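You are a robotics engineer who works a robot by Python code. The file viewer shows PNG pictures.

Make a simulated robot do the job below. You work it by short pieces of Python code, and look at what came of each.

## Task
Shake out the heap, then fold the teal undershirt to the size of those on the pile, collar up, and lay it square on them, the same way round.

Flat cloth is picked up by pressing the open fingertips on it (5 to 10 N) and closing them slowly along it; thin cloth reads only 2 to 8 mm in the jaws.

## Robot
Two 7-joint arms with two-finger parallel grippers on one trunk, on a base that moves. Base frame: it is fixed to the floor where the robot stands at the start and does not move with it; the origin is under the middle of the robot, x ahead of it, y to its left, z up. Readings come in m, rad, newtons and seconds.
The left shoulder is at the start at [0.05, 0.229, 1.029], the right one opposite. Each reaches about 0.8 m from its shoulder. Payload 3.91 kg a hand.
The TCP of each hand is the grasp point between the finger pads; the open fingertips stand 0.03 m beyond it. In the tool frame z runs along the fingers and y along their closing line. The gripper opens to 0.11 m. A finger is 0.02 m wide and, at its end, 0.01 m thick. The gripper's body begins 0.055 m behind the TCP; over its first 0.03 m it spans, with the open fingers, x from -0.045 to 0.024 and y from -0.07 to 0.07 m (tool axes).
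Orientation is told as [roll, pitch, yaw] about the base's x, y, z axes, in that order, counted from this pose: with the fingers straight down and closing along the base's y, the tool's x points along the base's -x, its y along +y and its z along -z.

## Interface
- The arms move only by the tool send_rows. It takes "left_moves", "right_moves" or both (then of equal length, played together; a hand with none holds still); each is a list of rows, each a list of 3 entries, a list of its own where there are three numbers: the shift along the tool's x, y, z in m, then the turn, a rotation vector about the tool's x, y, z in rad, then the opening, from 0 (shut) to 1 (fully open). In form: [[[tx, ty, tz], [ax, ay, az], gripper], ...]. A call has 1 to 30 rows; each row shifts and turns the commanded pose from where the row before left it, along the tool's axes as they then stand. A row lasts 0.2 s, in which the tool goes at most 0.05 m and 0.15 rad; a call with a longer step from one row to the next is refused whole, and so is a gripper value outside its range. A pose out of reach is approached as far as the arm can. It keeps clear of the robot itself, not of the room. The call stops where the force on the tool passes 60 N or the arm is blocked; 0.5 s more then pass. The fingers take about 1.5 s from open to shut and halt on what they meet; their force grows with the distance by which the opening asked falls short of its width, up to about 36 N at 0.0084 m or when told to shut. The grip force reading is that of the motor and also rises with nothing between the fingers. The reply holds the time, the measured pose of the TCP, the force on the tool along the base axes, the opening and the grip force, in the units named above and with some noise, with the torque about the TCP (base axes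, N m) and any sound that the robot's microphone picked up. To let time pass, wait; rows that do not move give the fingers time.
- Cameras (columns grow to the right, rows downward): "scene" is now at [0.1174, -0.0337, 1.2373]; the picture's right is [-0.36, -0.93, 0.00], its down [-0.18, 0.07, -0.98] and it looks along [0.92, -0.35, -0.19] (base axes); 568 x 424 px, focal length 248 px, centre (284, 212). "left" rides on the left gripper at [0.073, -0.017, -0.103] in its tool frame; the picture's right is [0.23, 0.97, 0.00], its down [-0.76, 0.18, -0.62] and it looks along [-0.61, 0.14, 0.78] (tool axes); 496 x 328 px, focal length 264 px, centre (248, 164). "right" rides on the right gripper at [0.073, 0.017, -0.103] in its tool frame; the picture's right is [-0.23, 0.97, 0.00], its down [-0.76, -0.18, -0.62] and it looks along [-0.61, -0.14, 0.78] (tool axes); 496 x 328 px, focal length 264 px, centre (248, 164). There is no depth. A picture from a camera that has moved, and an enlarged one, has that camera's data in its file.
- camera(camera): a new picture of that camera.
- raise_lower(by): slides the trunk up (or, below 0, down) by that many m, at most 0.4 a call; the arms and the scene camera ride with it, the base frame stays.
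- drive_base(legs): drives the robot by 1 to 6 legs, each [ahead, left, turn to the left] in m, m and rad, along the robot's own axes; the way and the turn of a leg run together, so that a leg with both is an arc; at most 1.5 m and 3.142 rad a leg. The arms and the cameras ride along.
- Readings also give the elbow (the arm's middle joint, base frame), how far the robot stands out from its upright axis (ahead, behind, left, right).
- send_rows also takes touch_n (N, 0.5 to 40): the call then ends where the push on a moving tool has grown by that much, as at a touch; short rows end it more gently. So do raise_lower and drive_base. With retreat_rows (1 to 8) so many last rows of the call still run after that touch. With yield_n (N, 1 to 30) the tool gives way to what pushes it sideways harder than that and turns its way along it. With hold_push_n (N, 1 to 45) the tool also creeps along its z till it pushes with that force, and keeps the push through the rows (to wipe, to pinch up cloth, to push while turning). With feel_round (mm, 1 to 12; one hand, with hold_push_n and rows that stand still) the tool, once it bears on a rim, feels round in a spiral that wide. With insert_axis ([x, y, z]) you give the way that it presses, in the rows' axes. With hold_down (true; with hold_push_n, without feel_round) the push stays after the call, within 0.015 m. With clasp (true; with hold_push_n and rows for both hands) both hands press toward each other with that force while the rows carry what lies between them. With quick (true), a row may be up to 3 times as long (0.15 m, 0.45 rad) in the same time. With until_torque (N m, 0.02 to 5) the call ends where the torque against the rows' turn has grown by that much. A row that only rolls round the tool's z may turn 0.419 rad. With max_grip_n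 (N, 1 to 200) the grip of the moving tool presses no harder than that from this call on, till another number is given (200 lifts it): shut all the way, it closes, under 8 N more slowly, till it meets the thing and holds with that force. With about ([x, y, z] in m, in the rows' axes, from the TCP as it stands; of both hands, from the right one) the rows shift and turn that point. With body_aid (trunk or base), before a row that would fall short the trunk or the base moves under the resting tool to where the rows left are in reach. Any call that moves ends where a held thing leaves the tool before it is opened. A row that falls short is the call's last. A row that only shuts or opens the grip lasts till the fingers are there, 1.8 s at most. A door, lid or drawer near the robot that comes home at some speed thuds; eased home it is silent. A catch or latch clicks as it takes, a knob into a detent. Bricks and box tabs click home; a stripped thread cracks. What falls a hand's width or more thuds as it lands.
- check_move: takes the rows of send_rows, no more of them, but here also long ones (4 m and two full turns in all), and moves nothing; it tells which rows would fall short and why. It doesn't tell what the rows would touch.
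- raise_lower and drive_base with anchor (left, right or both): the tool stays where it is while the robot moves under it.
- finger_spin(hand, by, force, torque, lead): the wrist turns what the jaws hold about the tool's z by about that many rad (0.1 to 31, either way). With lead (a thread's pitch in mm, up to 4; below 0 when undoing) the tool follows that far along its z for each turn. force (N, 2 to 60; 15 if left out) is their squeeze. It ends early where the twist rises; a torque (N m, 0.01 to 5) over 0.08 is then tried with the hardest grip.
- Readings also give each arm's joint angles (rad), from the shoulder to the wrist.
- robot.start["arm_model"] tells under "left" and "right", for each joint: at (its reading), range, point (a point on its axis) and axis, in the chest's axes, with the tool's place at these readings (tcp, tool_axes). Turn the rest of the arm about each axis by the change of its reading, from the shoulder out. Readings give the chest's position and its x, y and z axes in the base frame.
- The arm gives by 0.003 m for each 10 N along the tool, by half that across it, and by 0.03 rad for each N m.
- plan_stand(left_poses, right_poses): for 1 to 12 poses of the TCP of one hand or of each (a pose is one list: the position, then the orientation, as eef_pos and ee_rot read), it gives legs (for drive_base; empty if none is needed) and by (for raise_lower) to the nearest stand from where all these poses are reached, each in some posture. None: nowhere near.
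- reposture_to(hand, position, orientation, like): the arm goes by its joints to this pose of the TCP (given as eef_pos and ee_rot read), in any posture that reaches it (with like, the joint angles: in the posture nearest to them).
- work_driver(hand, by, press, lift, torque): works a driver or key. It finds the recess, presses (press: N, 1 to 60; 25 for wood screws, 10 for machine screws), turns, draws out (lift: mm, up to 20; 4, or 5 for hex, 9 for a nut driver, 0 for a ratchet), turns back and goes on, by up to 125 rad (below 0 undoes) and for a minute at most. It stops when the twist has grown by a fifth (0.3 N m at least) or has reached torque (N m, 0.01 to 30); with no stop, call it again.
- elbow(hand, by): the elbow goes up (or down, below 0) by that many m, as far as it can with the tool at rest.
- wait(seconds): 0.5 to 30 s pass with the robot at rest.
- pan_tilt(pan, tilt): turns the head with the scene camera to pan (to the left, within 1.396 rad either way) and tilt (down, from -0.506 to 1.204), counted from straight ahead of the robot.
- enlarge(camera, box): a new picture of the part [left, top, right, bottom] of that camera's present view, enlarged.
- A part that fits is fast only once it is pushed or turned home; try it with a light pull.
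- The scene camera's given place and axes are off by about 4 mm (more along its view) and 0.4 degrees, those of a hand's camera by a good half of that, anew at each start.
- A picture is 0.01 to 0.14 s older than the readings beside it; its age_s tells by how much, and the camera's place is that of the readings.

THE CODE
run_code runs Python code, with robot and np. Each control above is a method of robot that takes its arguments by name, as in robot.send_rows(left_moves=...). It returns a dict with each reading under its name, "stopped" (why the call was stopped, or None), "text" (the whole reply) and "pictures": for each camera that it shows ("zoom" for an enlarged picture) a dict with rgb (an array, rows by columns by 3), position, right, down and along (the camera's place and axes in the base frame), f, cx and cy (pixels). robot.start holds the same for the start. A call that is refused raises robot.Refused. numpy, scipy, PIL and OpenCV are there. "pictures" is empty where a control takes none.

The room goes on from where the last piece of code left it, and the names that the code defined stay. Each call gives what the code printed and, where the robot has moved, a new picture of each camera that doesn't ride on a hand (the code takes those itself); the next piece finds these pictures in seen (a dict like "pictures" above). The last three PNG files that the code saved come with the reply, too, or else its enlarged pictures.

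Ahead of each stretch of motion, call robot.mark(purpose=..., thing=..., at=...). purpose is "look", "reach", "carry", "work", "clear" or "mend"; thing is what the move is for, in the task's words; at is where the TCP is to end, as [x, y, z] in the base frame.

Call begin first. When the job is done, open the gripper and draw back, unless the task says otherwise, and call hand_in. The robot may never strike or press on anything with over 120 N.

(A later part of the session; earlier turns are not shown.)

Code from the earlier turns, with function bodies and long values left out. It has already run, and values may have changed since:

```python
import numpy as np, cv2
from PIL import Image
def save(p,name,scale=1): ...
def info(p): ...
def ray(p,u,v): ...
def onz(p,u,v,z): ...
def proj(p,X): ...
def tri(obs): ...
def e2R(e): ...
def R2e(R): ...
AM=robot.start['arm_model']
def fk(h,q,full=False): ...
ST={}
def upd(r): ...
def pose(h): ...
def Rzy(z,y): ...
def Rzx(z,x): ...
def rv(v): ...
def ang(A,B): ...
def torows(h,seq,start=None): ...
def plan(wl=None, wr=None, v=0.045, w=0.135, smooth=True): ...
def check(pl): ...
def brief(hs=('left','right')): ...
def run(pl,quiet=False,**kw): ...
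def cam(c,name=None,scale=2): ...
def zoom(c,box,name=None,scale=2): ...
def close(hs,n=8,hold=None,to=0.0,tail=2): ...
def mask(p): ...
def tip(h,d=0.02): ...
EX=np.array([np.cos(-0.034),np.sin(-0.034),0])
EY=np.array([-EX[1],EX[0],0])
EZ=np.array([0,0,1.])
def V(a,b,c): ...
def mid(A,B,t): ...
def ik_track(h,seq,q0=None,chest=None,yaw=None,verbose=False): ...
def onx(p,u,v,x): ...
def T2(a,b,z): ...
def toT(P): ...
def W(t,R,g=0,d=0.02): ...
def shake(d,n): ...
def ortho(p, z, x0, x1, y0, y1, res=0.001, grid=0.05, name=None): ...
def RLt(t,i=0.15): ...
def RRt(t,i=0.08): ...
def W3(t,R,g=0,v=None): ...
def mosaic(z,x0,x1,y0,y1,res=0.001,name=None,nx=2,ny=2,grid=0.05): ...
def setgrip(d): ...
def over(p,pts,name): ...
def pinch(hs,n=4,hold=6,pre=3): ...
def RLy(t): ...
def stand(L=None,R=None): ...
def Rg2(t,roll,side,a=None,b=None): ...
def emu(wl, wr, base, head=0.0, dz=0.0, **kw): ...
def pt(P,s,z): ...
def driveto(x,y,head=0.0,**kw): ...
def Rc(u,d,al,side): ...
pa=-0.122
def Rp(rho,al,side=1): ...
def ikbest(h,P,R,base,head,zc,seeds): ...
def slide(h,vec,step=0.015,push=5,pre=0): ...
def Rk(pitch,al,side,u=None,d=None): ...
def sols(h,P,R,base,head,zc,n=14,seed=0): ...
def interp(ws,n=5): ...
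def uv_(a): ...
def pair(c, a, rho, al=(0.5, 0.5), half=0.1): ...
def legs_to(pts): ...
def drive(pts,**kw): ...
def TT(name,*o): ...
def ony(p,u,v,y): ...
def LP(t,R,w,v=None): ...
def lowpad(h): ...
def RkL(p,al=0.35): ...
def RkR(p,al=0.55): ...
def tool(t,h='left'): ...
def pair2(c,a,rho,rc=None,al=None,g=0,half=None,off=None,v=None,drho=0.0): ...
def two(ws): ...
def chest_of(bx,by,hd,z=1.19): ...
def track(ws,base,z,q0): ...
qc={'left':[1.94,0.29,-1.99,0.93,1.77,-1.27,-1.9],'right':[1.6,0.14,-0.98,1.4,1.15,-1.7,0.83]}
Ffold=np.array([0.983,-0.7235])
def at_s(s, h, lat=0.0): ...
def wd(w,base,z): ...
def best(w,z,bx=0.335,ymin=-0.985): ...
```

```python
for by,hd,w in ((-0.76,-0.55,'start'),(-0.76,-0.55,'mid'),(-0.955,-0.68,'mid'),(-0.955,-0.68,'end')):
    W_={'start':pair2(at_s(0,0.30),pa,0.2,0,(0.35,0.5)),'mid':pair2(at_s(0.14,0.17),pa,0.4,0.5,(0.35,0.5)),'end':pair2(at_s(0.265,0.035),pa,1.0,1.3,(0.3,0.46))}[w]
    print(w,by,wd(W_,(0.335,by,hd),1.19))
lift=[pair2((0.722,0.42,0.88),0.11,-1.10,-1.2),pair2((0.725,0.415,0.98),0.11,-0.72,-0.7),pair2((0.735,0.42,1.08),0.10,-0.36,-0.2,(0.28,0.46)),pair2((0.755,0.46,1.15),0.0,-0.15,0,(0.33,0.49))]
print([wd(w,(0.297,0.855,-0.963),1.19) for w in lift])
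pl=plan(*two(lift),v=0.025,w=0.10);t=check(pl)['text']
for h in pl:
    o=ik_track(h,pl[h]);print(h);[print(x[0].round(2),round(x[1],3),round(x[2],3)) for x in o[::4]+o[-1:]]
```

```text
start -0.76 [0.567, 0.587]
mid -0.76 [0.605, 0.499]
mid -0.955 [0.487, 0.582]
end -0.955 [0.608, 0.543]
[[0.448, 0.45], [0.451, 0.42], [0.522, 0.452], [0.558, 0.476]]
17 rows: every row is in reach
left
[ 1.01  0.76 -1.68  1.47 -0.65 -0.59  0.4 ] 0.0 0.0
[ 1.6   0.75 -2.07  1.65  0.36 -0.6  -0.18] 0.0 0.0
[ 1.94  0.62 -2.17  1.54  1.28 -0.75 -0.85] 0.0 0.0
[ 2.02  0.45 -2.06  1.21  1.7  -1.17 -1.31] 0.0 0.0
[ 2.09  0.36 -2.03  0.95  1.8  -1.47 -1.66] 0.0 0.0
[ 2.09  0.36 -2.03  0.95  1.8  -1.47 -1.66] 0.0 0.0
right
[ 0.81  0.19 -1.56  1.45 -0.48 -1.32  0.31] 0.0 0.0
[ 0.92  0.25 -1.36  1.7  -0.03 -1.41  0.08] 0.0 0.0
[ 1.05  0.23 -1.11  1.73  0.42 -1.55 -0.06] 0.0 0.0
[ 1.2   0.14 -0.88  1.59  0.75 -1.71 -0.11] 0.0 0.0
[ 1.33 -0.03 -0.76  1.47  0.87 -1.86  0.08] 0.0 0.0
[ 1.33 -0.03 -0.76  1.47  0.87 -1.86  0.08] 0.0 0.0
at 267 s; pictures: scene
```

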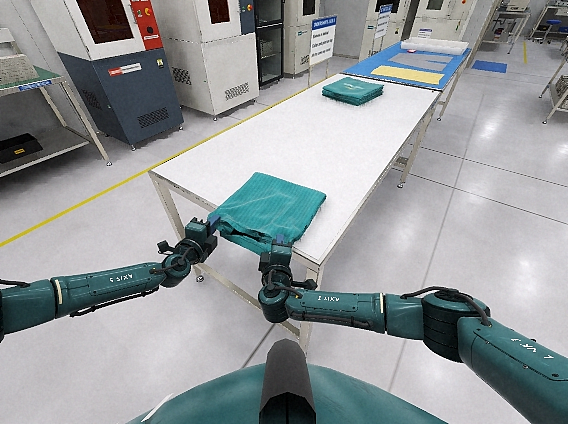

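```python
robot.mark(purpose='carry',thing='folded teal undershirt (lift it to turn it collar-up onto the pile)',at=[float(x) for x in pl['left'][-1][0]])
r=run(pl)
ps_=cam('scene','s.png');pl_=cam('left','l.png');pr_=cam('right','r.png')
```

```text
["left joints allow a turn about the tool's z of: [1.222, -4.712]", "right joints allow a turn about the tool's z of: [2.967, -3.142]"]
left [0.864, 0.438, 1.19] z [0.32, -0.16, -0.93] y [-0.03, -0.99, 0.15] F [-0.3, 0.2, -0.9] w 0.009 35.1 q [2.09, 0.37, -2.01, 0.96, 1.78, -1.48, -1.65] el [0.76, 0.76, 1.33]
right [0.655, 0.442, 1.164] z [0.46, -0.15, -0.88] y [0.03, 0.99, -0.15] F [0.1, -0.4, -0.6] w 0.0072 32.3 q [1.36, 0.0, -0.81, 1.46, 0.93, -1.83, 0.12] el [0.34, 0.43, 1.14]
t 270.4 stop None chest [0.3231, 0.8472, 1.1917] base [0.3257, 0.8444, -0.997]
at 271 s; pictures: scene, s.png, l.png, r.png
```

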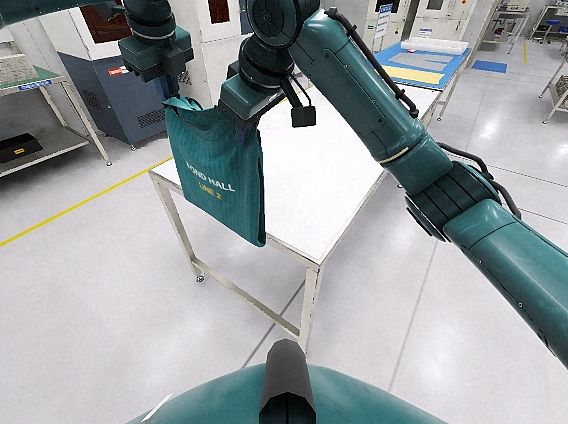

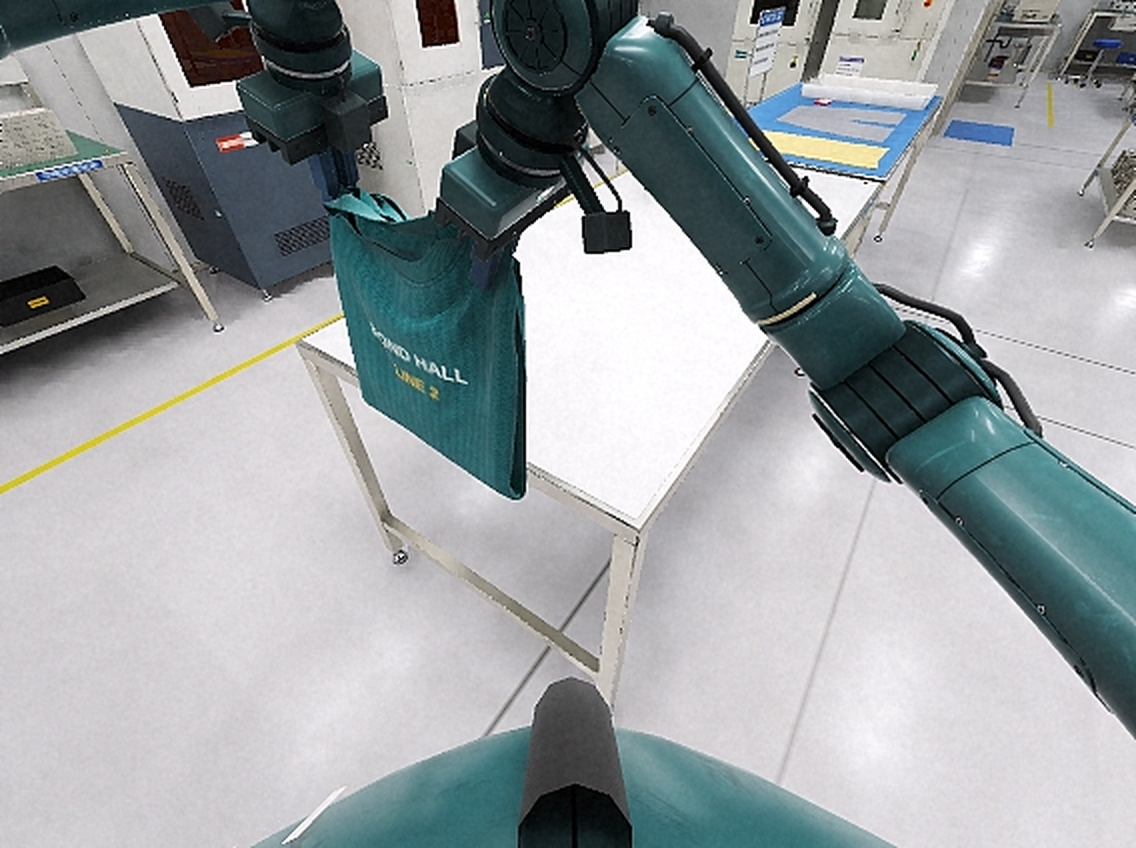

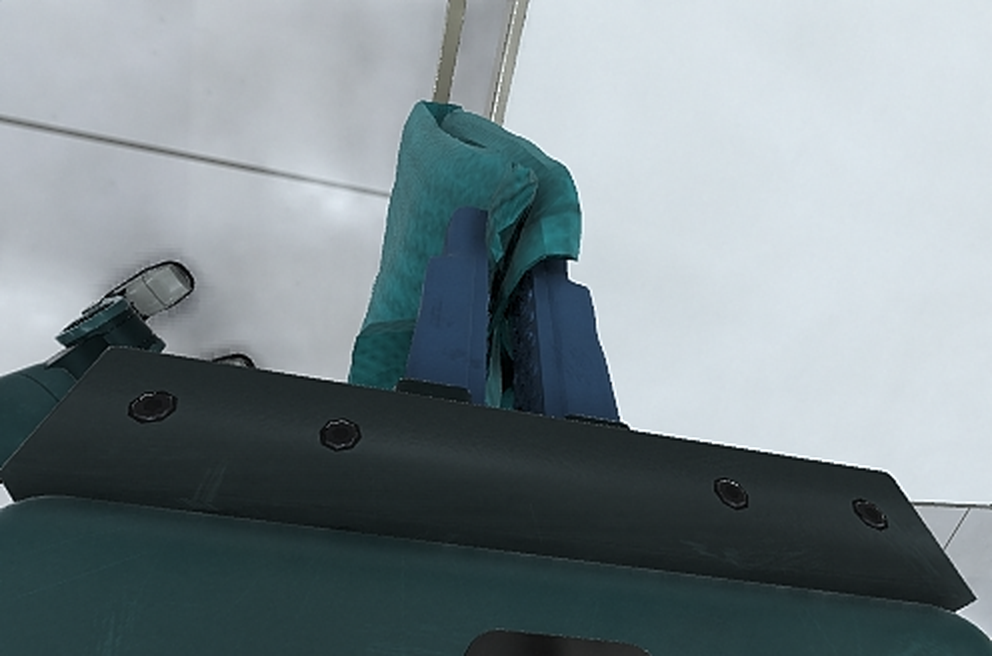

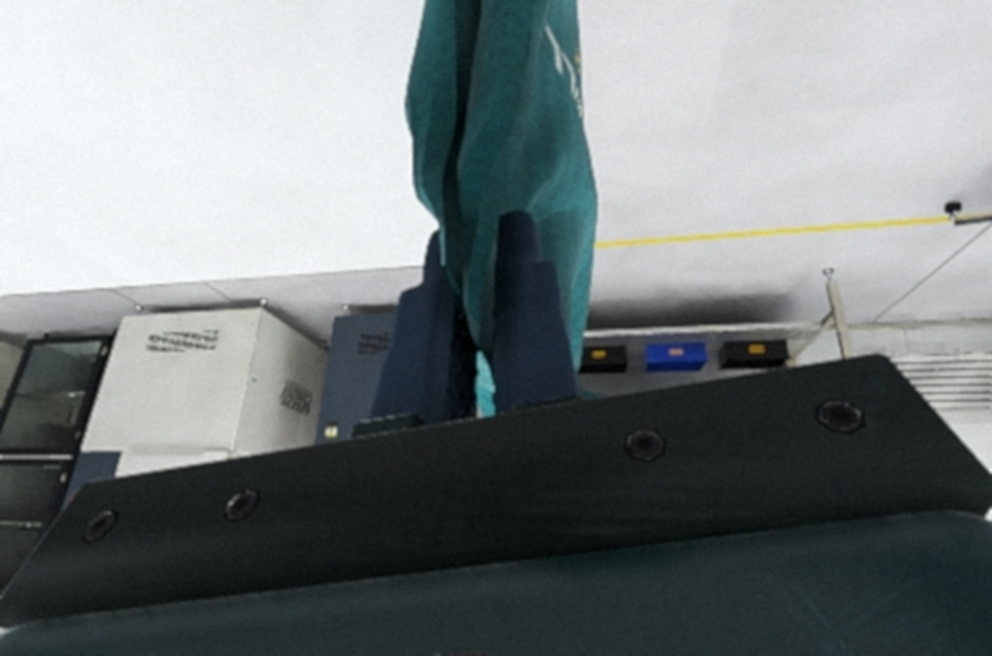

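```python
zb=zoom('scene',[110,85,330,250],'zb.png')
def front(p,y,x0,x1,z0,z1,res=0.0005,name=None,grid=0.05):
    xs=np.arange(x1,x0,-res);zs_=np.arange(z1,z0,-res)
    X=xs[None,:,None]*EX+y*EY+zs_[:,None,None]*EZ
    uv=proj(p,X).astype(np.float32);im=np.ascontiguousarray(cv2.remap(p['rgb'],uv[...,0]-0.5,uv[...,1]-0.5,cv2.INTER_CUBIC));ov=im.copy()
    for x in np.arange(np.ceil(x0/grid)*grid,x1,grid): c=int(round((x1-x)/res));cv2.line(ov,(c,0),(c,im.shape[0]),(255,60,60),1);cv2.putText(ov,'%.2f'%x,(c+2,im.shape[0]-4),0,0.4,(255,0,0),1)
    for z in np.arange(np.ceil(z0/grid)*grid,z1,grid): r_=int(round((z1-z)/res));cv2.line(ov,(0,r_),(im.shape[1],r_),(255,60,60),1);cv2.putText(ov,'%.2f'%z,(2,r_-2),0,0.4,(255,0,0),1)
    im=cv2.addWeighted(im,0.5,ov,0.5,0)
    if name: Image.fromarray(im).save(name)
front(zb,0.462,0.55,0.97,0.82,1.25,name='f.png')
print(toT(tip('left',0.03)),toT(tip('right',0.03)),toT(np.array(zb['position'])))
zl=zoom('left',[150,30,330,150],'zl.png')
```

```text
[0.85796163 0.46234011 1.16196141] [0.65329319 0.46034254 1.13761484] [0.35910428 0.76494929 1.349     ]
at 272 s; pictures: zb.png, f.png, zl.png
```

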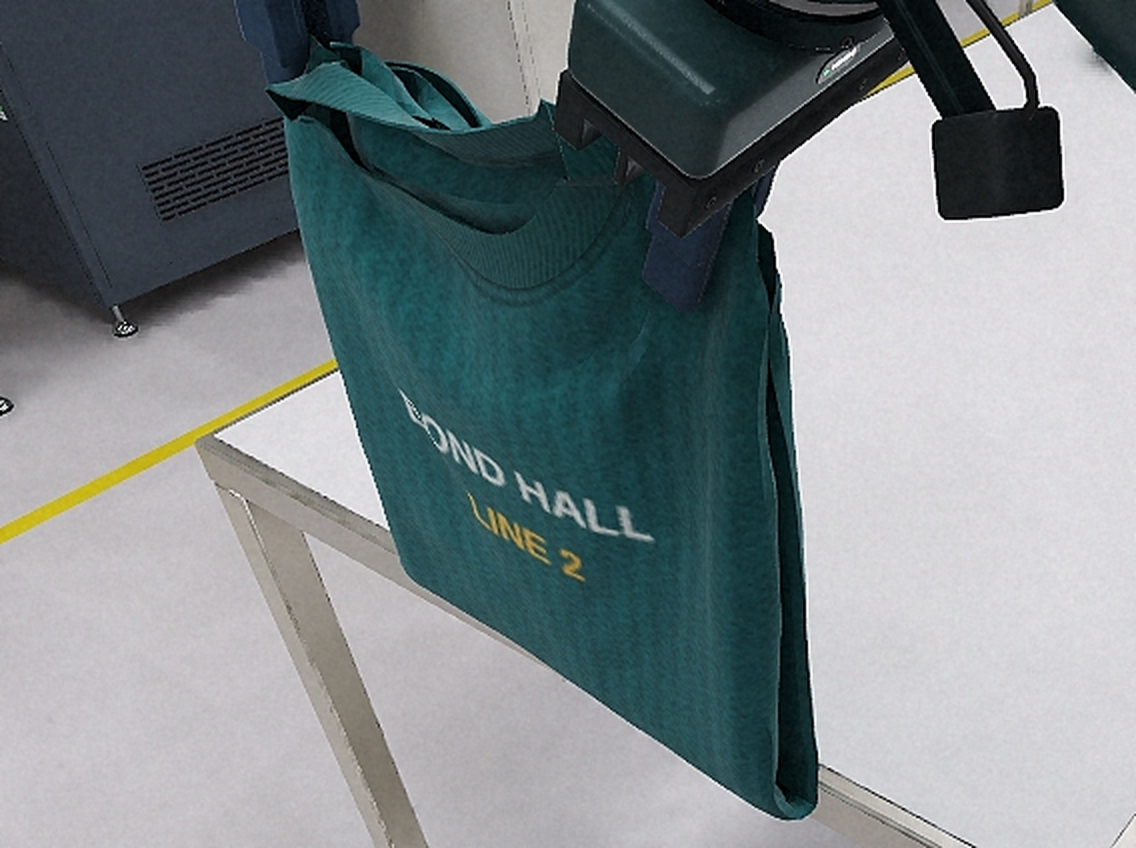

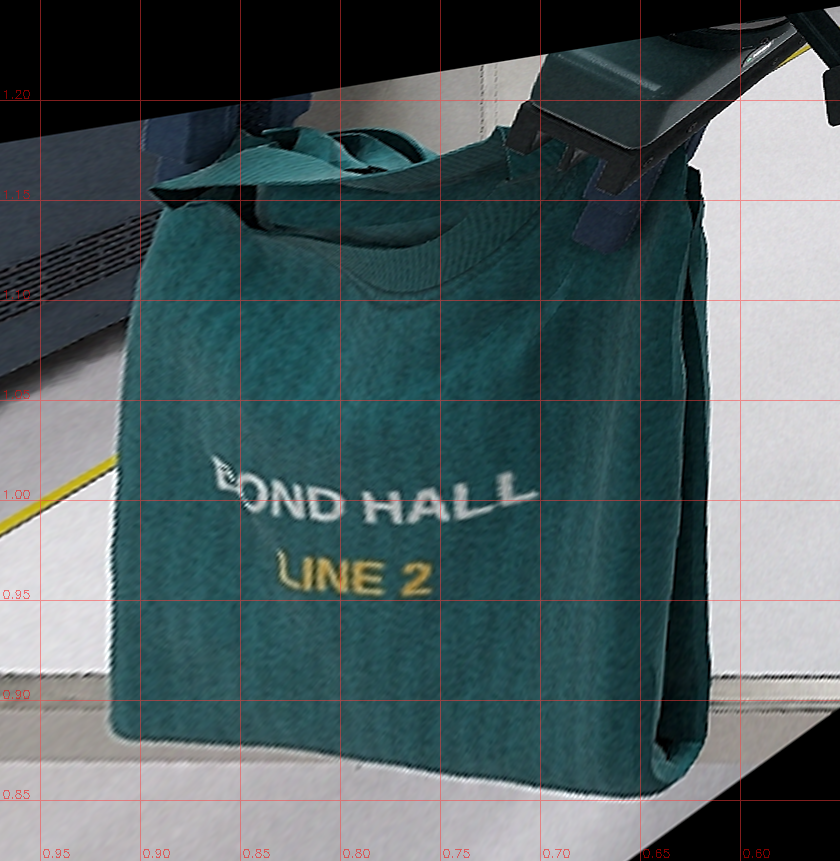

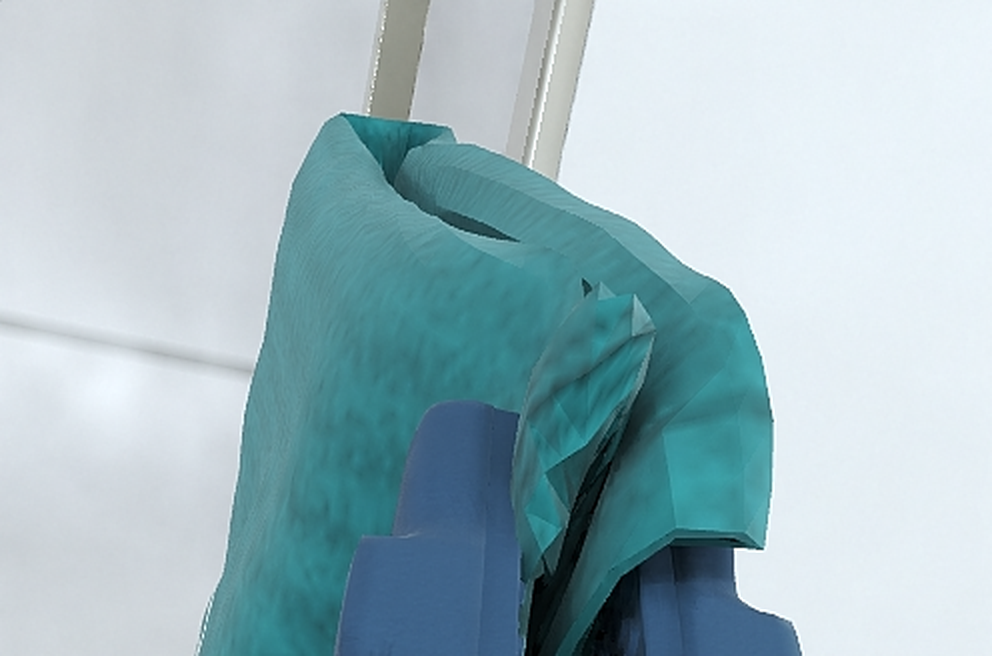

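```python
TT('farbottom',(zl,345,118),(zb,410,578))
OFF=0.003
def stand2(ws):
    f=lambda e:list(e[0])+list(R2e(e[1]))
    q=robot.plan_stand(left_poses=[f(w[0]) for w in ws],right_poses=[f(w[1]) for w in ws]);x,y,h=ST['robot x, y, heading']
    if q.get('legs') is None: return None
    for a,l,t in q['legs']:
        hm=h+t/2;k=1.0 if abs(t)<1e-6 else np.sin(t/2)/(t/2)
        x+=k*(a*np.cos(hm)-l*np.sin(hm));y+=k*(a*np.sin(hm)+l*np.cos(hm));h+=t
    return toT(np.array([x,y,0]))[:2].round(3).tolist(),round(h+0.034,2),q['by'],q['legs']
for lat in (0,0.03,0.06):
    print('end',lat,stand2([pair2(at_s(0.275,0.035,lat),pa,0.9,1.3,(0.35,0.5))]))
    print('start',lat,stand2([pair2(at_s(0,0.32,lat),pa,0.15,0,(0.35,0.5))]))
```

```text
farbottom [0.901 0.464 0.89 ] [[-4.4, -3.6], [2.4, -0.9]]
end 0 None
start 0 None
end 0.03 None
start 0.03 None
end 0.06 None
start 0.06 None
at 272 s; pictures: scene
```

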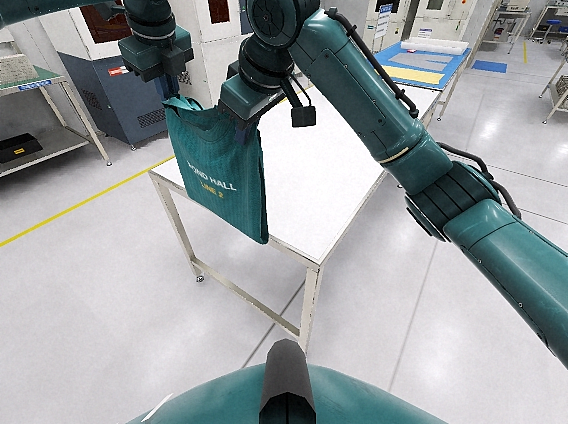

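```python
def tobody(w,base,dz=0.0):
    b=ST['robot x, y, heading'];B0=np.array([b[0],b[1],0]);B1=T2(base[0],base[1],dz);Q=rv([0,0,b[2]-(base[2]-0.034)])
    return [(B0+Q@(np.array(e[0])-B1),Q@e[1])+tuple(e[2:]) for e in w]
S1=(0.33,-0.77,-0.57);S2=(0.33,-0.955,-0.78);A2=(0.38,0.52)
Wst=pair2(at_s(0,0.325),pa,0.15,0,A2);Wt=pair2(at_s(0.03,0.26),pa,0.2,0,A2);Wm=pair2(at_s(0.14,0.18),pa,0.4,0.5,A2);We0=pair2(at_s(0.23,0.09),pa,0.75,1.0,A2);We=pair2(at_s(0.278,0.035),pa,1.0,1.3,(0.35,0.48))
Sm=tuple((np.array(S1)+S2)/2)
chain=[(Wst,S1),(Wt,S1),(Wm,S1),(Wm,Sm),(Wm,S2),(We0,S2),(We,S2)]
print([wd(w,b,1.19) for w,b in chain])
ws=[tobody(w,b) for w,b in chain]
pl=plan(*two(ws),v=0.04,w=0.13);check(pl)
for h in pl:
    o=ik_track(h,pl[h]);print(h);[print(x[0].round(2),round(x[1],3),round(x[2],3)) for x in o[::3]+o[-1:]]
print([toT(e[0]).round(3) for e in ws[0]])
```

```text
[[0.562, 0.61], [0.55, 0.573], [0.591, 0.505], [0.52, 0.546], [0.467, 0.595], [0.517, 0.545], [0.584, 0.558]]
38 rows: right hand would fall short: row 6, 7, 8, 9, 10, 11, 12, 13, 14, 21, 22, 23, 24, 25, 26, 27, 28 (row 6: joint 2 at its end (1 is at the shoulder); short by 0.021 m and 0.035 rad; another posture of the arm reaches the last pose; with body_aid the robot looks for a place from which the rows are in reach)
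left
[ 2.11  0.45 -2.02  1.01  1.76 -1.48 -1.72] 0.0 0.0
[ 2.15  0.6  -2.04  1.03  1.73 -1.5  -1.96] 0.0 0.0
[ 2.16  0.66 -2.06  0.99  1.71 -1.51 -2.18] 0.0 0.0
[ 2.16  0.67 -2.07  0.94  1.69 -1.52 -2.36] 0.0 0.0
[ 2.15  0.67 -2.08  0.92  1.68 -1.52 -2.5 ] 0.0 0.0
[ 2.12  0.66 -2.1   0.97  1.65 -1.48 -2.52] 0.0 0.0
[ 1.92  0.43 -2.14  0.87  1.6  -1.41 -2.36] 0.0 0.0
[ 1.81  0.24 -2.16  0.66  1.59 -1.46 -2.37] 0.0 0.0
[ 1.97  0.61 -2.24  1.12  1.51 -1.42 -2.24] 0.0 0.0
[ 2.13  0.94 -2.33  1.4   1.39 -1.43 -2.23] 0.0 0.0
[ 2.26  1.17 -2.38  1.52  1.29 -1.49 -2.27] 0.0 0.0
[ 1.94  0.82 -2.4   1.36  1.3  -1.49 -2.09] 0.0 0.0
[ 1.61  0.45 -2.4   0.91  1.35 -1.58 -2.14] 0.0 0.0
[ 1.49  0.32 -2.4   0.68  1.36 -1.61 -2.23] 0.0 0.0
right
[ 1.4  -0.12 -0.84  1.4   0.9  -1.83  0.21] 0.0 0.0
[ 1.59 -0.35 -0.99  1.13  0.99 -1.69  0.47] 0.0 0.0
[ 2.05 -0.35 -1.57  1.05  1.68 -1.19  0.74] 0.017 0.075
[ 2.05 -0.35 -1.57  1.1   1.66 -1.09  0.92] 0.038 0.16
[ 2.05 -0.35 -1.57  1.12  1.65 -1.05  1.06] 0.047 0.195
[ 1.98 -0.35 -1.57  1.14  1.58 -1.05  1.16] 0.04 0.165
[ 1.74 -0.26 -1.6   1.17  1.43 -1.05  1.14] 0.0 0.0
[ 1.65 -0.11 -1.61  1.29  1.41 -0.94  1.12] 0.0 0.0
[ 1.62 -0.35 -1.57  1.14  1.36 -0.97  1.15] 0.003 0.012
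[ 1.56 -0.35 -1.57  1.32  1.2  -0.83  1.3 ] 0.053 0.181
[ 1.49 -0.35 -1.57  1.41  1.12 -0.74  1.33] 0.093 0.29
[ 1.28 -0.35 -1.57  1.25  1.14 -0.68  1.19] 0.033 0.095
[ 1.07 -0.31 -1.49  1.01  1.54 -0.58  0.62] 0.0 0.0
[ 0.97 -0.29 -1.4   0.94  1.66 -0.61  0.39] 0.0 0.0
[array([0.995, 0.599, 1.211]), array([0.814, 0.702, 1.203])]
at 272 s; pictures: scene
```

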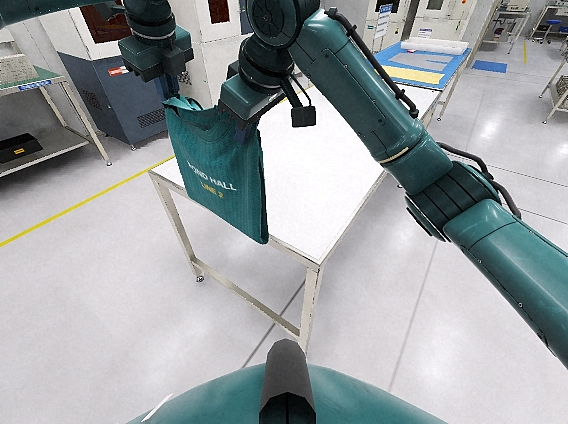

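```python
def marg(w,base,z):
    c,ya=chest_of(*base,z);Q=rv([0,0,ya]);out=[]
    for e,s in zip(w,(1,-1)):
        v=Q.T@(e[0]-e[1][:,2]*0.19-c)-np.array([0.05,0.229*s,0]);D=np.linalg.norm(v);a_,b_=0.3106,0.3007
        if D>a_+b_: out.append(0.611-D);continue
        t=(a_*a_-b_*b_+D*D)/(2*D);r_=np.sqrt(max(0,a_*a_-t*t));n=v/D
        lat=-s*n[1]*t-r_*np.sqrt(max(0,1-n[1]**2))   # least inward offset of the elbow
        out.append(min(0.611-D,(0.106-lat)*0.35))
    return out
def best2(ws,z,bx=0.335,ymin=-0.96):
    c=[(round(min(min(marg(w,(bx,by,hd),z)) for w in ws),3),round(float(by),3),round(float(hd),2)) for by in np.arange(ymin,-0.45,0.02) for hd in np.arange(-0.9,0.2,0.05)]
    return max(c)
for al in ((0.35,0.5),(0.45,0.55),(0.55,0.6)):
    Wst=pair2(at_s(0,0.32),pa,0.1,0,al)
    print(al)
    for z in (1.19,1.27): print(' start',z,best2([Wst],z))
    for s_,h_,r_ in ((0.10,0.21,0.25),(0.14,0.18,0.3),(0.18,0.14,0.4)):
        Wm=pair2(at_s(s_,h_),pa,r_,0.5,al)
        print('  mid',s_,'S1',best2([Wst,Wm],1.19),[ (r1,best2([Wm,pair2(at_s(0.278,0.035),pa,r1,1.3,al)],1.19)) for r1 in (0.7,0.9)])
    for r1 in (0.7,0.9,1.1): print('  end',r1,[best2([pair2(at_s(0.278,0.035),pa,r1,1.3,al)],z) for z in (1.19,1.1)])
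```

```text
(0.35, 0.5)
 start 1.19 (np.float64(-0.0), -0.82, -0.4)
 start 1.27 (np.float64(0.008), -0.64, -0.5)
  mid 0.1 S1 (np.float64(-0.0), -0.82, -0.4) [(0.7, (np.float64(-0.002), -0.92, -0.75)), (0.9, (np.float64(-0.002), -0.92, -0.75))]
  mid 0.14 S1 (np.float64(-0.0), -0.82, -0.4) [(0.7, (np.float64(-0.013), -0.96, -0.85)), (0.9, (np.float64(-0.008), -0.96, -0.85))]
  mid 0.18 S1 (np.float64(-0.001), -0.74, -0.65) [(0.7, (np.float64(-0.007), -0.94, -0.5)), (0.9, (np.float64(-0.016), -0.94, -0.6))]
  end 0.7 [(np.float64(0.02), -0.96, -0.6), (np.float64(0.029), -0.96, -0.55)]
  end 0.9 [(np.float64(0.017), -0.96, -0.65), (np.float64(0.024), -0.96, -0.6)]
  end 1.1 [(np.float64(0.008), -0.96, -0.75), (np.float64(0.02), -0.96, -0.7)]
(0.45, 0.55)
 start 1.19 (np.float64(0.008), -0.66, -0.45)
 start 1.27 (np.float64(0.017), -0.64, -0.45)
  mid 0.1 S1 (np.float64(-0.002), -0.9, -0.15) [(0.7, (np.float64(-0.001), -0.92, -0.8)), (0.9, (np.float64(-0.001), -0.92, -0.8))]
  mid 0.14 S1 (np.float64(-0.0), -0.76, -0.65) [(0.7, (np.float64(-0.011), -0.96, -0.35)), (0.9, (np.float64(-0.012), -0.96, -0.9))]
  mid 0.18 S1 (np.float64(-0.0), -0.64, -0.9) [(0.7, (np.float64(-0.0), -0.94, -0.45)), (0.9, (np.float64(-0.009), -0.94, -0.55))]
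  end 0.7 [(np.float64(0.028), -0.96, -0.55), (np.float64(0.037), -0.96, -0.5)]
  end 0.9 [(np.float64(0.024), -0.96, -0.6), (np.float64(0.033), -0.96, -0.55)]
  end 1.1 [(np.float64(0.017), -0.96, -0.7), (np.float64(0.028), -0.96, -0.65)]
(0.55, 0.6)
 start 1.19 (np.float64(0.017), -0.66, -0.4)
 start 1.27 (np.float64(0.026), -0.64, -0.4)
  mid 0.1 S1 (np.float64(0.006), -0.72, -0.35) [(0.7, (np.float64(-0.002), -0.96, -0.7)), (0.9, (np.float64(-0.002), -0.96, -0.7))]
  mid 0.14 S1 (np.float64(-0.001), -0.78, -0.65) [(0.7, (np.float64(-0.005), -0.96, -0.3)), (0.9, (np.float64(-0.014), -0.96, -0.35))]
  mid 0.18 S1 (np.float64(-0.001), -0.78, -0.65) [(0.7, (np.float64(0.006), -0.94, -0.4)), (0.9, (np.float64(-0.003), -0.88, -0.65))]
  end 0.7 [(np.float64(0.035), -0.96, -0.5), (np.float64(0.044), -0.96, -0.45)]
  end 0.9 [(np.float64(0.03), -0.96, -0.55), (np.float64(0.04), -0.96, -0.5)]
  end 1.1 [(np.float64(0.025), -0.96, -0.65), (np.float64(0.036), -0.96, -0.6)]
at 272 s; pictures: none, as the robot has not moved
```

```python
def marg(w,base,z):
    c,ya=chest_of(*base,z);Q=rv([0,0,ya]);out=[]
    for e,s in zip(w,(1,-1)):
        v=Q.T@(e[0]-e[1][:,2]*0.19-c)-np.array([0.05,0.229*s,0]);D0=np.linalg.norm(v);a_,b_=0.3106,0.3007;D=min(D0,0.611)
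        t=(a_*a_-b_*b_+D*D)/(2*D);r_=np.sqrt(max(0,a_*a_-t*t));n=v/D0
        lat=-s*n[1]*t-r_*np.sqrt(max(0,1-n[1]**2))
        out.append(min(0.611-D0,(0.106-lat)*0.35))
    return out
bys=np.arange(-0.97,-0.45,0.01)
for al in ((0.45,0.55),(0.5,0.7)):
 for z in (1.19,1.25):
  for hd in (-0.25,-0.35,-0.45,-0.55):
    row=[]
    for s_,h_,rs in ((0,0.31,(-0.2,0,0.2,0.4)),(0.07,0.23,(-0.2,0,0.2,0.4)),(0.12,0.19,(-0.2,0,0.2,0.4)),(0.17,0.14,(0,0.2,0.4,0.6)),(0.22,0.09,(0.2,0.4,0.6)),(0.278,0.035,(0.7,))):
        ok=[by for by in bys if max(min(marg(pair2(at_s(s_,h_),pa,r_,0.5,al),(0.34,by,hd),z)) for r_ in rs)>0.006]
        row.append((round(float(min(ok)),2),round(float(max(ok)),2)) if ok else None)
    print(al,z,hd,row)
```

```text
(0.45, 0.55) 1.19 -0.25 [(-0.81, -0.77), (-0.89, -0.72), (-0.94, -0.74), (-0.97, -0.81), (-0.97, -0.88), None]
(0.45, 0.55) 1.19 -0.35 [(-0.77, -0.65), (-0.85, -0.66), (-0.9, -0.69), (-0.97, -0.76), (-0.97, -0.84), None]
(0.45, 0.55) 1.19 -0.45 [(-0.73, -0.6), (-0.81, -0.62), (-0.86, -0.65), (-0.95, -0.72), (-0.97, -0.8), (-0.97, -0.95)]
(0.45, 0.55) 1.19 -0.55 [(-0.68, -0.55), (-0.77, -0.58), (-0.82, -0.61), (-0.91, -0.68), (-0.96, -0.76), (-0.97, -0.91)]
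(0.45, 0.55) 1.25 -0.25 [(-0.82, -0.67), (-0.89, -0.7), (-0.94, -0.74), (-0.97, -0.81), (-0.97, -0.9), None]
(0.45, 0.55) 1.25 -0.35 [(-0.78, -0.62), (-0.85, -0.65), (-0.9, -0.69), (-0.97, -0.77), (-0.97, -0.85), None]
(0.45, 0.55) 1.25 -0.45 [(-0.73, -0.57), (-0.81, -0.61), (-0.86, -0.65), (-0.95, -0.73), (-0.97, -0.81), None]
(0.45, 0.55) 1.25 -0.55 [(-0.69, -0.53), (-0.77, -0.57), (-0.82, -0.61), (-0.91, -0.69), (-0.96, -0.77), (-0.97, -0.94)]
(0.5, 0.7) 1.19 -0.25 [(-0.81, -0.68), (-0.89, -0.69), (-0.94, -0.72), (-0.97, -0.79), (-0.97, -0.86), None]
(0.5, 0.7) 1.19 -0.35 [(-0.78, -0.63), (-0.85, -0.65), (-0.9, -0.68), (-0.97, -0.75), (-0.97, -0.82), (-0.97, -0.97)]
(0.5, 0.7) 1.19 -0.45 [(-0.74, -0.58), (-0.81, -0.6), (-0.87, -0.64), (-0.95, -0.71), (-0.97, -0.79), (-0.97, -0.93)]
(0.5, 0.7) 1.19 -0.55 [(-0.7, -0.54), (-0.77, -0.56), (-0.83, -0.6), (-0.91, -0.67), (-0.97, -0.75), (-0.97, -0.9)]
(0.5, 0.7) 1.25 -0.25 [(-0.82, -0.65), (-0.89, -0.68), (-0.94, -0.72), (-0.97, -0.79), (-0.97, -0.88), None]
(0.5, 0.7) 1.25 -0.35 [(-0.78, -0.6), (-0.85, -0.64), (-0.9, -0.67), (-0.97, -0.75), (-0.97, -0.84), None]
(0.5, 0.7) 1.25 -0.45 [(-0.74, -0.55), (-0.81, -0.59), (-0.87, -0.63), (-0.95, -0.71), (-0.97, -0.8), (-0.97, -0.96)]
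(0.5, 0.7) 1.25 -0.55 [(-0.7, -0.51), (-0.77, -0.55), (-0.83, -0.6), (-0.91, -0.68), (-0.96, -0.76), (-0.97, -0.93)]
at 272 s; pictures: none, as the robot has not moved
```

```python
grid=[(0.34,by,hd) for by in np.arange(-0.96,-0.6,0.015) for hd in np.arange(-0.7,-0.14,0.04)]
def M(w,z=1.19): return np.array([min(marg(w,b,z)) for b in grid])
for al in ((0.42,0.56),(0.5,0.65)):
    Ms=np.max([M(pair2(at_s(0,0.315),pa,r_,0,al)) for r_ in (0,0.2,0.4)],0)
    Me=M(pair2(at_s(0.278,0.035),pa,0.8,1.3,al))
    res=[]
    for s_,h_ in ((0.13,0.18),(0.15,0.16),(0.17,0.14),(0.19,0.12)):
        for r_ in (-0.1,0.1,0.3,0.5):
            Mm=M(pair2(at_s(s_,h_),pa,r_,0.5,al));a1=np.minimum(Ms,Mm);a2=np.minimum(Me,Mm);i,j=a1.argmax(),a2.argmax()
            res.append((round(float(min(a1[i],a2[j])),4),s_,r_,np.round(grid[i],3).tolist(),round(float(a1[i]),3),np.round(grid[j],3).tolist(),round(float(a2[j]),3)))
    print(al);[print('  ',x) for x in sorted(res)[::-1][:4]]
```

```text
(0.42, 0.56)
   (-0.0076, 0.15, 0.5, [0.34, -0.765, -0.46], -0.006, [0.34, -0.96, -0.42], -0.008)
   (-0.0079, 0.17, 0.3, [0.34, -0.84, -0.26], -0.003, [0.34, -0.96, -0.42], -0.008)
   (-0.008, 0.19, 0.3, [0.34, -0.78, -0.42], -0.008, [0.34, -0.96, -0.46], -0.006)
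   (-0.0082, 0.17, 0.5, [0.34, -0.825, -0.34], -0.008, [0.34, -0.96, -0.46], -0.001)
(0.5, 0.65)
   (-0.0018, 0.19, 0.3, [0.34, -0.81, -0.34], -0.002, [0.34, -0.945, -0.46], -0.0)
   (-0.0018, 0.17, 0.5, [0.34, -0.81, -0.34], -0.002, [0.34, -0.96, -0.42], 0.004)
   (-0.0022, 0.15, 0.5, [0.34, -0.78, -0.38], -0.0, [0.34, -0.96, -0.38], -0.002)
   (-0.0025, 0.17, 0.3, [0.34, -0.81, -0.3], 0.003, [0.34, -0.945, -0.42], -0.003)
at 272 s; pictures: none, as the robot has not moved
```

```python
BX=0.345
grid=[(BX,by,hd) for by in np.arange(-0.955,-0.6,0.015) for hd in np.arange(-0.7,-0.14,0.04)]
for z in (1.19,1.15):
 for al in ((0.45,0.6),(0.55,0.7)):
    Ms=np.max([M(pair2(at_s(0,0.315),pa,r_,0,al),z) for r_ in (0,0.2,0.4)],0)
    Me=M(pair2(at_s(0.278,0.035),pa,0.8,1.3,al),z)
    res=[]
    for s_,h_ in ((0.105,0.185),(0.125,0.165),(0.145,0.145),(0.165,0.125)):
        for r_ in (0.1,0.3,0.5):
            a1=np.minimum(Ms,M(pair2(at_s(s_,h_),pa,r_,0.5,al),z));a2=np.minimum(Me,M(pair2(at_s(s_+0.065,h_),pa,r_,0.5,al),z));i,j=a1.argmax(),a2.argmax()
            res.append((round(float(min(a1[i],a2[j])),4),s_,r_,np.round(grid[i],3).tolist(),round(float(a1[i]),3),np.round(grid[j],3).tolist(),round(float(a2[j]),3)))
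    print(z,al,'plain+anchor');[print('  ',x) for x in sorted(res)[::-1][:2]]
    A_={(s_,r_):M(pair2(at_s(s_,0.305-s_),pa,r_,0.5,al),z) for s_ in (0.07,0.09,0.11) for r_ in (0.1,0.3)}
    B_={(s_,r_):M(pair2(at_s(s_,0.308-s_),pa,r_,0.5,al),z) for s_ in (0.18,0.2,0.22) for r_ in (0.3,0.5)}
    res=[]
    for ka,Ma in A_.items():
        for kb,Mb in B_.items():
            ms=[np.minimum(Ms,Ma),np.minimum(Ma,Mb),np.minimum(Mb,Me)]
            res.append((round(float(min(m.max() for m in ms)),4),ka,kb,[np.round(grid[m.argmax()],3).tolist()[1:] for m in ms]))
    print('   two anchors',sorted(res)[-1])
```

```text
1.19 (0.45, 0.6) plain+anchor
   (0.0042, 0.125, 0.5, [0.345, -0.76, -0.42], 0.004, [0.345, -0.955, -0.46], 0.008)
   (0.0034, 0.145, 0.3, [0.345, -0.835, -0.22], 0.005, [0.345, -0.955, -0.46], 0.003)
   two anchors (0.0076, (0.11, 0.3), (0.2, 0.5), [[-0.82, -0.22], [-0.835, -0.42], [-0.955, -0.46]])
1.19 (0.55, 0.7) plain+anchor
   (0.0109, 0.125, 0.5, [0.345, -0.79, -0.3], 0.011, [0.345, -0.94, -0.46], 0.012)
   (0.0104, 0.165, 0.3, [0.345, -0.76, -0.38], 0.01, [0.345, -0.94, -0.46], 0.015)
   two anchors (0.0157, (0.11, 0.3), (0.2, 0.5), [[-0.715, -0.42], [-0.835, -0.38], [-0.955, -0.42]])
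1.15 (0.45, 0.6) plain+anchor
   (0.0038, 0.145, 0.3, [0.345, -0.82, -0.26], 0.004, [0.345, -0.955, -0.42], 0.008)
   (0.0038, 0.105, 0.5, [0.345, -0.82, -0.26], 0.004, [0.345, -0.955, -0.42], 0.006)
   two anchors (0.0088, (0.11, 0.3), (0.2, 0.5), [[-0.79, -0.3], [-0.835, -0.42], [-0.955, -0.46]])
1.15 (0.55, 0.7) plain+anchor
   (0.0114, 0.145, 0.3, [0.345, -0.745, -0.38], 0.011, [0.345, -0.925, -0.46], 0.013)
   (0.0104, 0.105, 0.5, [0.345, -0.73, -0.42], 0.012, [0.345, -0.925, -0.46], 0.01)
   two anchors (0.0166, (0.09, 0.3), (0.22, 0.3), [[-0.745, -0.34], [-0.835, -0.34], [-0.955, -0.38]])
at 272 s; pictures: none, as the robot has not moved
```

```python
A2=(0.5,0.65);HALF=0.100
S1=(0.345,-0.76,-0.38);S1b=(0.345,-0.825,-0.38);S2=(0.345,-0.945,-0.48)
Wst=pair2(at_s(0,0.315),pa,0.2,0,A2);Wt=pair2(at_s(0.045,0.25),pa,0.25,0,A2);Wm=pair2(at_s(0.135,0.155),pa,0.4,0.5,A2);Wm2=pair2(at_s(0.20,0.155),pa,0.4,0.5,A2);We0=pair2(at_s(0.245,0.085),pa,0.6,1.0,A2);We=pair2(at_s(0.278,0.035),pa,0.8,1.3,A2)
Sm=tuple((np.array(S1b)+S2)/2)
chain=[(Wst,S1),(Wt,S1),(Wm,S1),(Wm2,Sm),(Wm2,S2),(We0,S2),(We,S2)]
print([np.round(marg(w,b,1.19),3).tolist() for w,b in chain])
ws=[tobody(w,b) for w,b in chain]
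pl=plan(*two(ws),v=0.04,w=0.13);check(pl)
for h in pl:
    o=ik_track(h,pl[h]);print(h);[print(x[0].round(2),round(x[1],3),round(x[2],3)) for x in o[::3]+o[-1:]]
print([toT(e[0]).round(3) for e in ws[0]])
```

```text
[[0.05, -0.002], [0.051, 0.018], [0.01, 0.055], [0.064, 0.031], [0.097, 0.006], [0.065, 0.031], [0.017, 0.047]]
26 rows: every row is in reach
left
[ 2.08  0.38 -2.02  0.91  1.76 -1.48 -1.79] 0.0 0.0
[ 2.07  0.38 -2.03  0.84  1.71 -1.45 -2.15] 0.0 0.0
[ 2.08  0.4  -2.05  0.89  1.65 -1.4  -2.42] 0.0 0.0
[ 2.03  0.36 -2.08  0.94  1.6  -1.34 -2.41] 0.0 0.0
[ 1.84  0.12 -2.13  0.76  1.55 -1.31 -2.32] 0.0 0.0
[ 1.74 -0.01 -2.16  0.6   1.52 -1.33 -2.33] 0.0 0.0
[ 1.91  0.37 -2.24  1.16  1.44 -1.28 -2.12] 0.0 0.0
[ 1.93  0.45 -2.3   1.26  1.39 -1.29 -2.09] 0.0 0.0
[ 1.64  0.12 -2.36  0.85  1.36 -1.37 -2.12] 0.0 0.0
[ 1.48 -0.04 -2.39  0.55  1.35 -1.41 -2.24] 0.0 0.0
right
[ 1.39 -0.12 -0.83  1.4   0.88 -1.81  0.26] 0.0 0.0
[ 1.47 -0.35 -0.89  1.22  0.76 -1.73  0.64] 0.0 0.0
[ 1.7  -0.35 -1.19  1.13  1.01 -1.52  1.12] 0.0 0.0
[ 1.63 -0.23 -1.27  1.31  0.99 -1.46  1.31] 0.0 0.0
[ 1.41  0.06 -1.34  1.6   0.88 -1.31  1.37] 0.0 0.0
[ 1.31  0.17 -1.36  1.67  0.84 -1.19  1.37] 0.0 0.0
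[ 1.32 -0.1  -1.4   1.53  0.77 -1.23  1.45] 0.0 0.0
[ 1.28 -0.18 -1.42  1.47  0.73 -1.15  1.48] 0.0 0.0
[ 1.05  0.07 -1.45  1.56  0.63 -0.8   1.48] 0.0 0.0
[ 0.98  0.15 -1.44  1.54  0.65 -0.63  1.45] 0.0 0.0
[array([0.911, 0.475, 1.199]), array([0.756, 0.607, 1.19 ])]
at 272 s; pictures: scene
```

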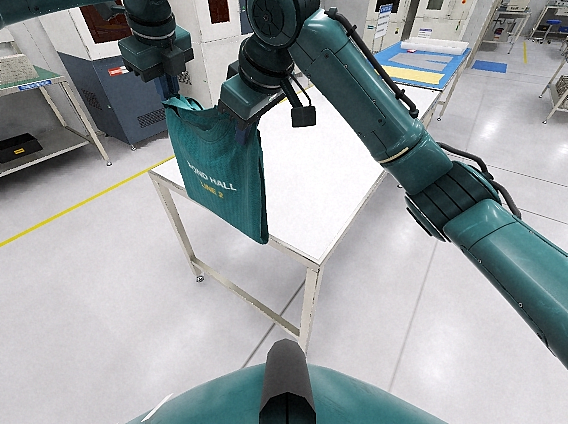

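```python
Wtr=tobody(pair2(at_s(0,0.33,-0.01),pa,0.12,0,(0.44,0.6)),(0.345,-0.72,-0.38))
pl=plan([Wtr[0]],[Wtr[1]],v=0.022,w=0.085);t=check(pl)['text']
if 'every row' in t:
    robot.mark(purpose='carry',thing='folded teal undershirt (to the pile)',at=[float(x) for x in pair2(at_s(0,0.33),pa,0.12,0,(0.44,0.6))[0][0]])
    r=run(pl)
    if not r['stopped']:
        r=drive([(0.11,0.33,-0.55),(0.27,-0.52,-0.38)]);brief()
ps_=cam('scene','s.png');pl_=cam('left','l.png');pr_=cam('right','r.png')
```

```text
9 rows: every row is in reach
["left joints allow a turn about the tool's z of: [0.349, -5.585]", "right joints allow a turn about the tool's z of: [0.873, -3.491]"]
left [0.899, 0.418, 1.215] z [0.39, -0.21, -0.9] y [-0.67, -0.73, -0.12] F [-0.1, 0.5, -0.8] w 0.009 35.4 q [2.06, 0.3, -2.0, 0.73, 1.74, -1.45, -2.55] el [0.75, 0.74, 1.33]
right [0.748, 0.556, 1.206] z [0.49, -0.31, -0.82] y [0.67, 0.74, 0.12] F [0.5, -0.2, -0.7] w 0.0072 31.4 q [1.72, -0.3, -1.13, 1.17, 1.02, -1.65, 1.14] el [0.41, 0.5, 1.24]
t 274.2 stop None chest [0.3233, 0.8469, 1.1901] base [0.3257, 0.8443, -0.997]
[[0.226, -0.514, 0.413], [0.525, -0.689, 0.17]] -> [ 0.267 -0.521] -0.387 None t 285.4
left [0.966, -0.576, 1.215] z [0.44, 0.04, -0.9] y [-0.16, -0.98, -0.12] F [-0.2, -0.1, -0.7] w 0.009 35.1 q [2.06, 0.3, -2.0, 0.73, 1.74, -1.45, -2.55] el [0.67, -0.38, 1.32]
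right [0.766, -0.544, 1.206] z [0.57, 0.01, -0.82] y [0.16, 0.98, 0.12] F [0.3, 0.2, -0.8] w 0.0072 31.5 q [1.72, -0.3, -1.13, 1.16, 1.02, -1.65, 1.14] el [0.51, -0.78, 1.24]
t 285.4 stop None chest [0.2499, -0.5322, 1.1899] base [0.2495, -0.5295, -0.421]
at 286 s; pictures: scene, s.png, l.png, r.png
```

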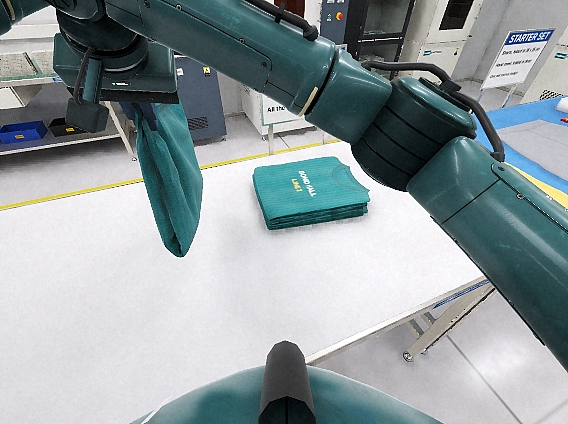

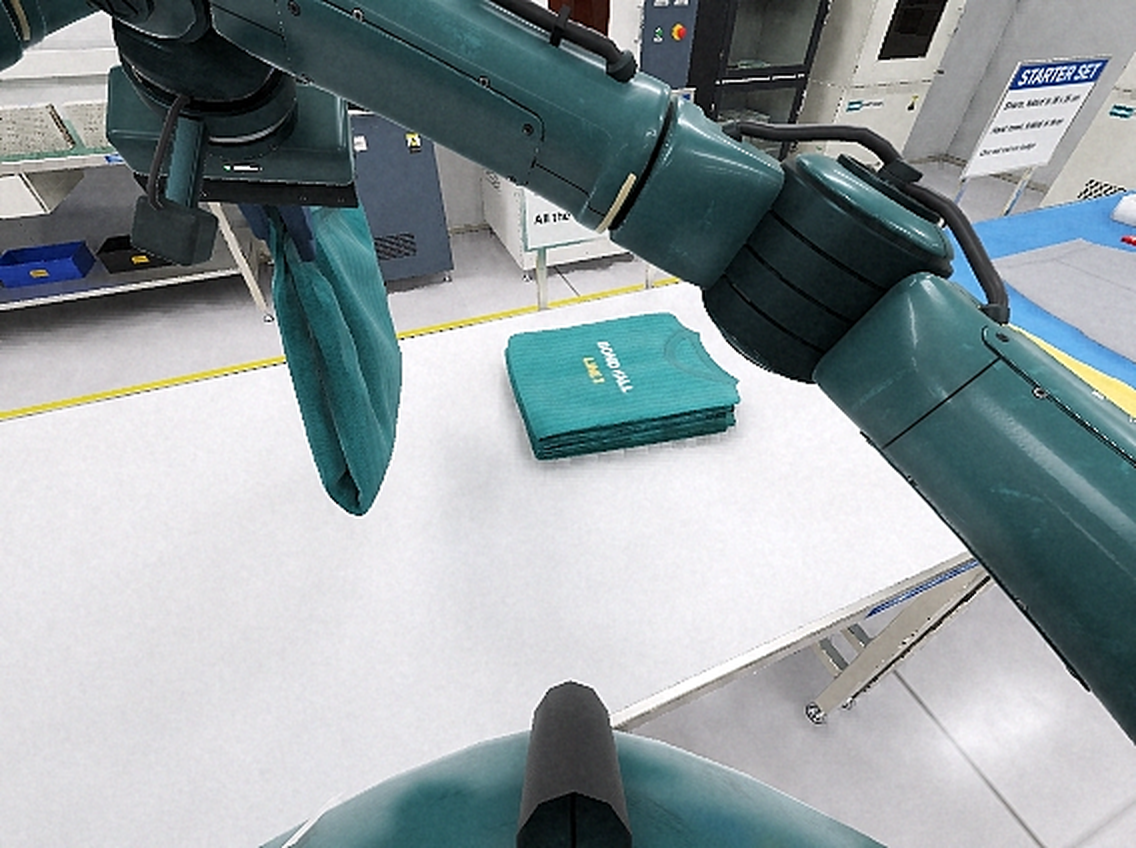

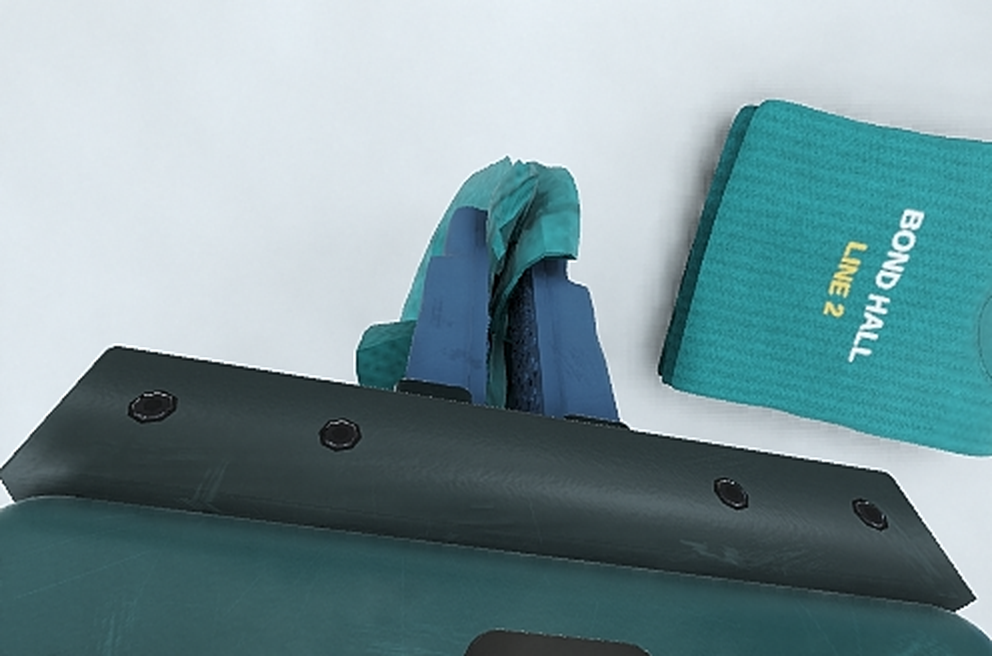

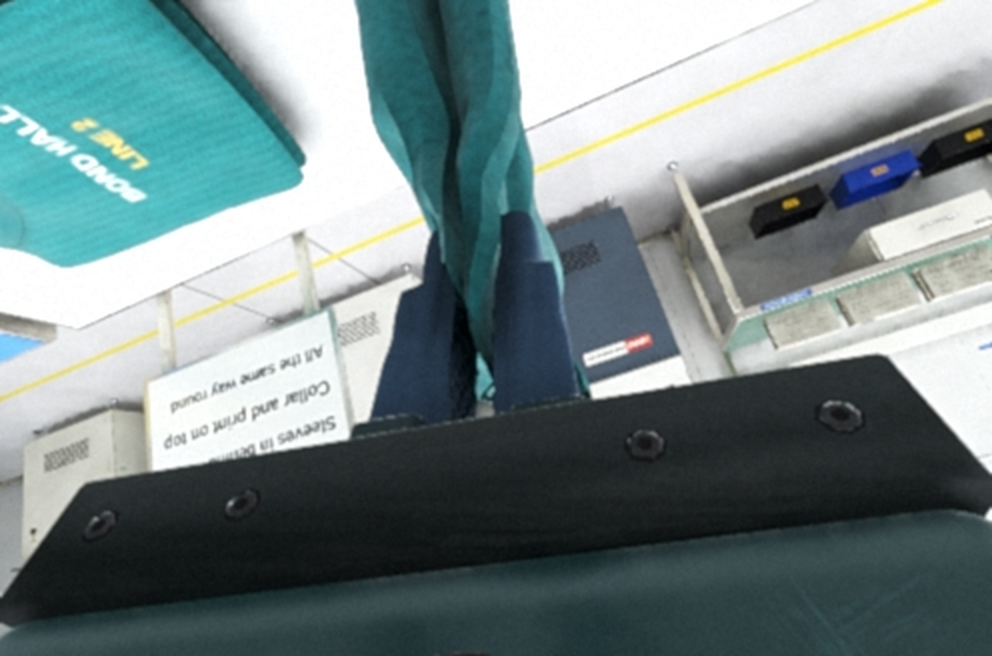

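```python
zp=zoom('scene',[240,140,380,245],'zp.png');zl=zoom('left',[300,40,496,240],'zl.png');zr=zoom('right',[0,0,200,140],'zr.png')
print(zl['f'],zr['f'],zp['f'])
```

```text
432.3 617.6 1003.2
at 286 s; pictures: zp.png, zl.png, zr.png
```

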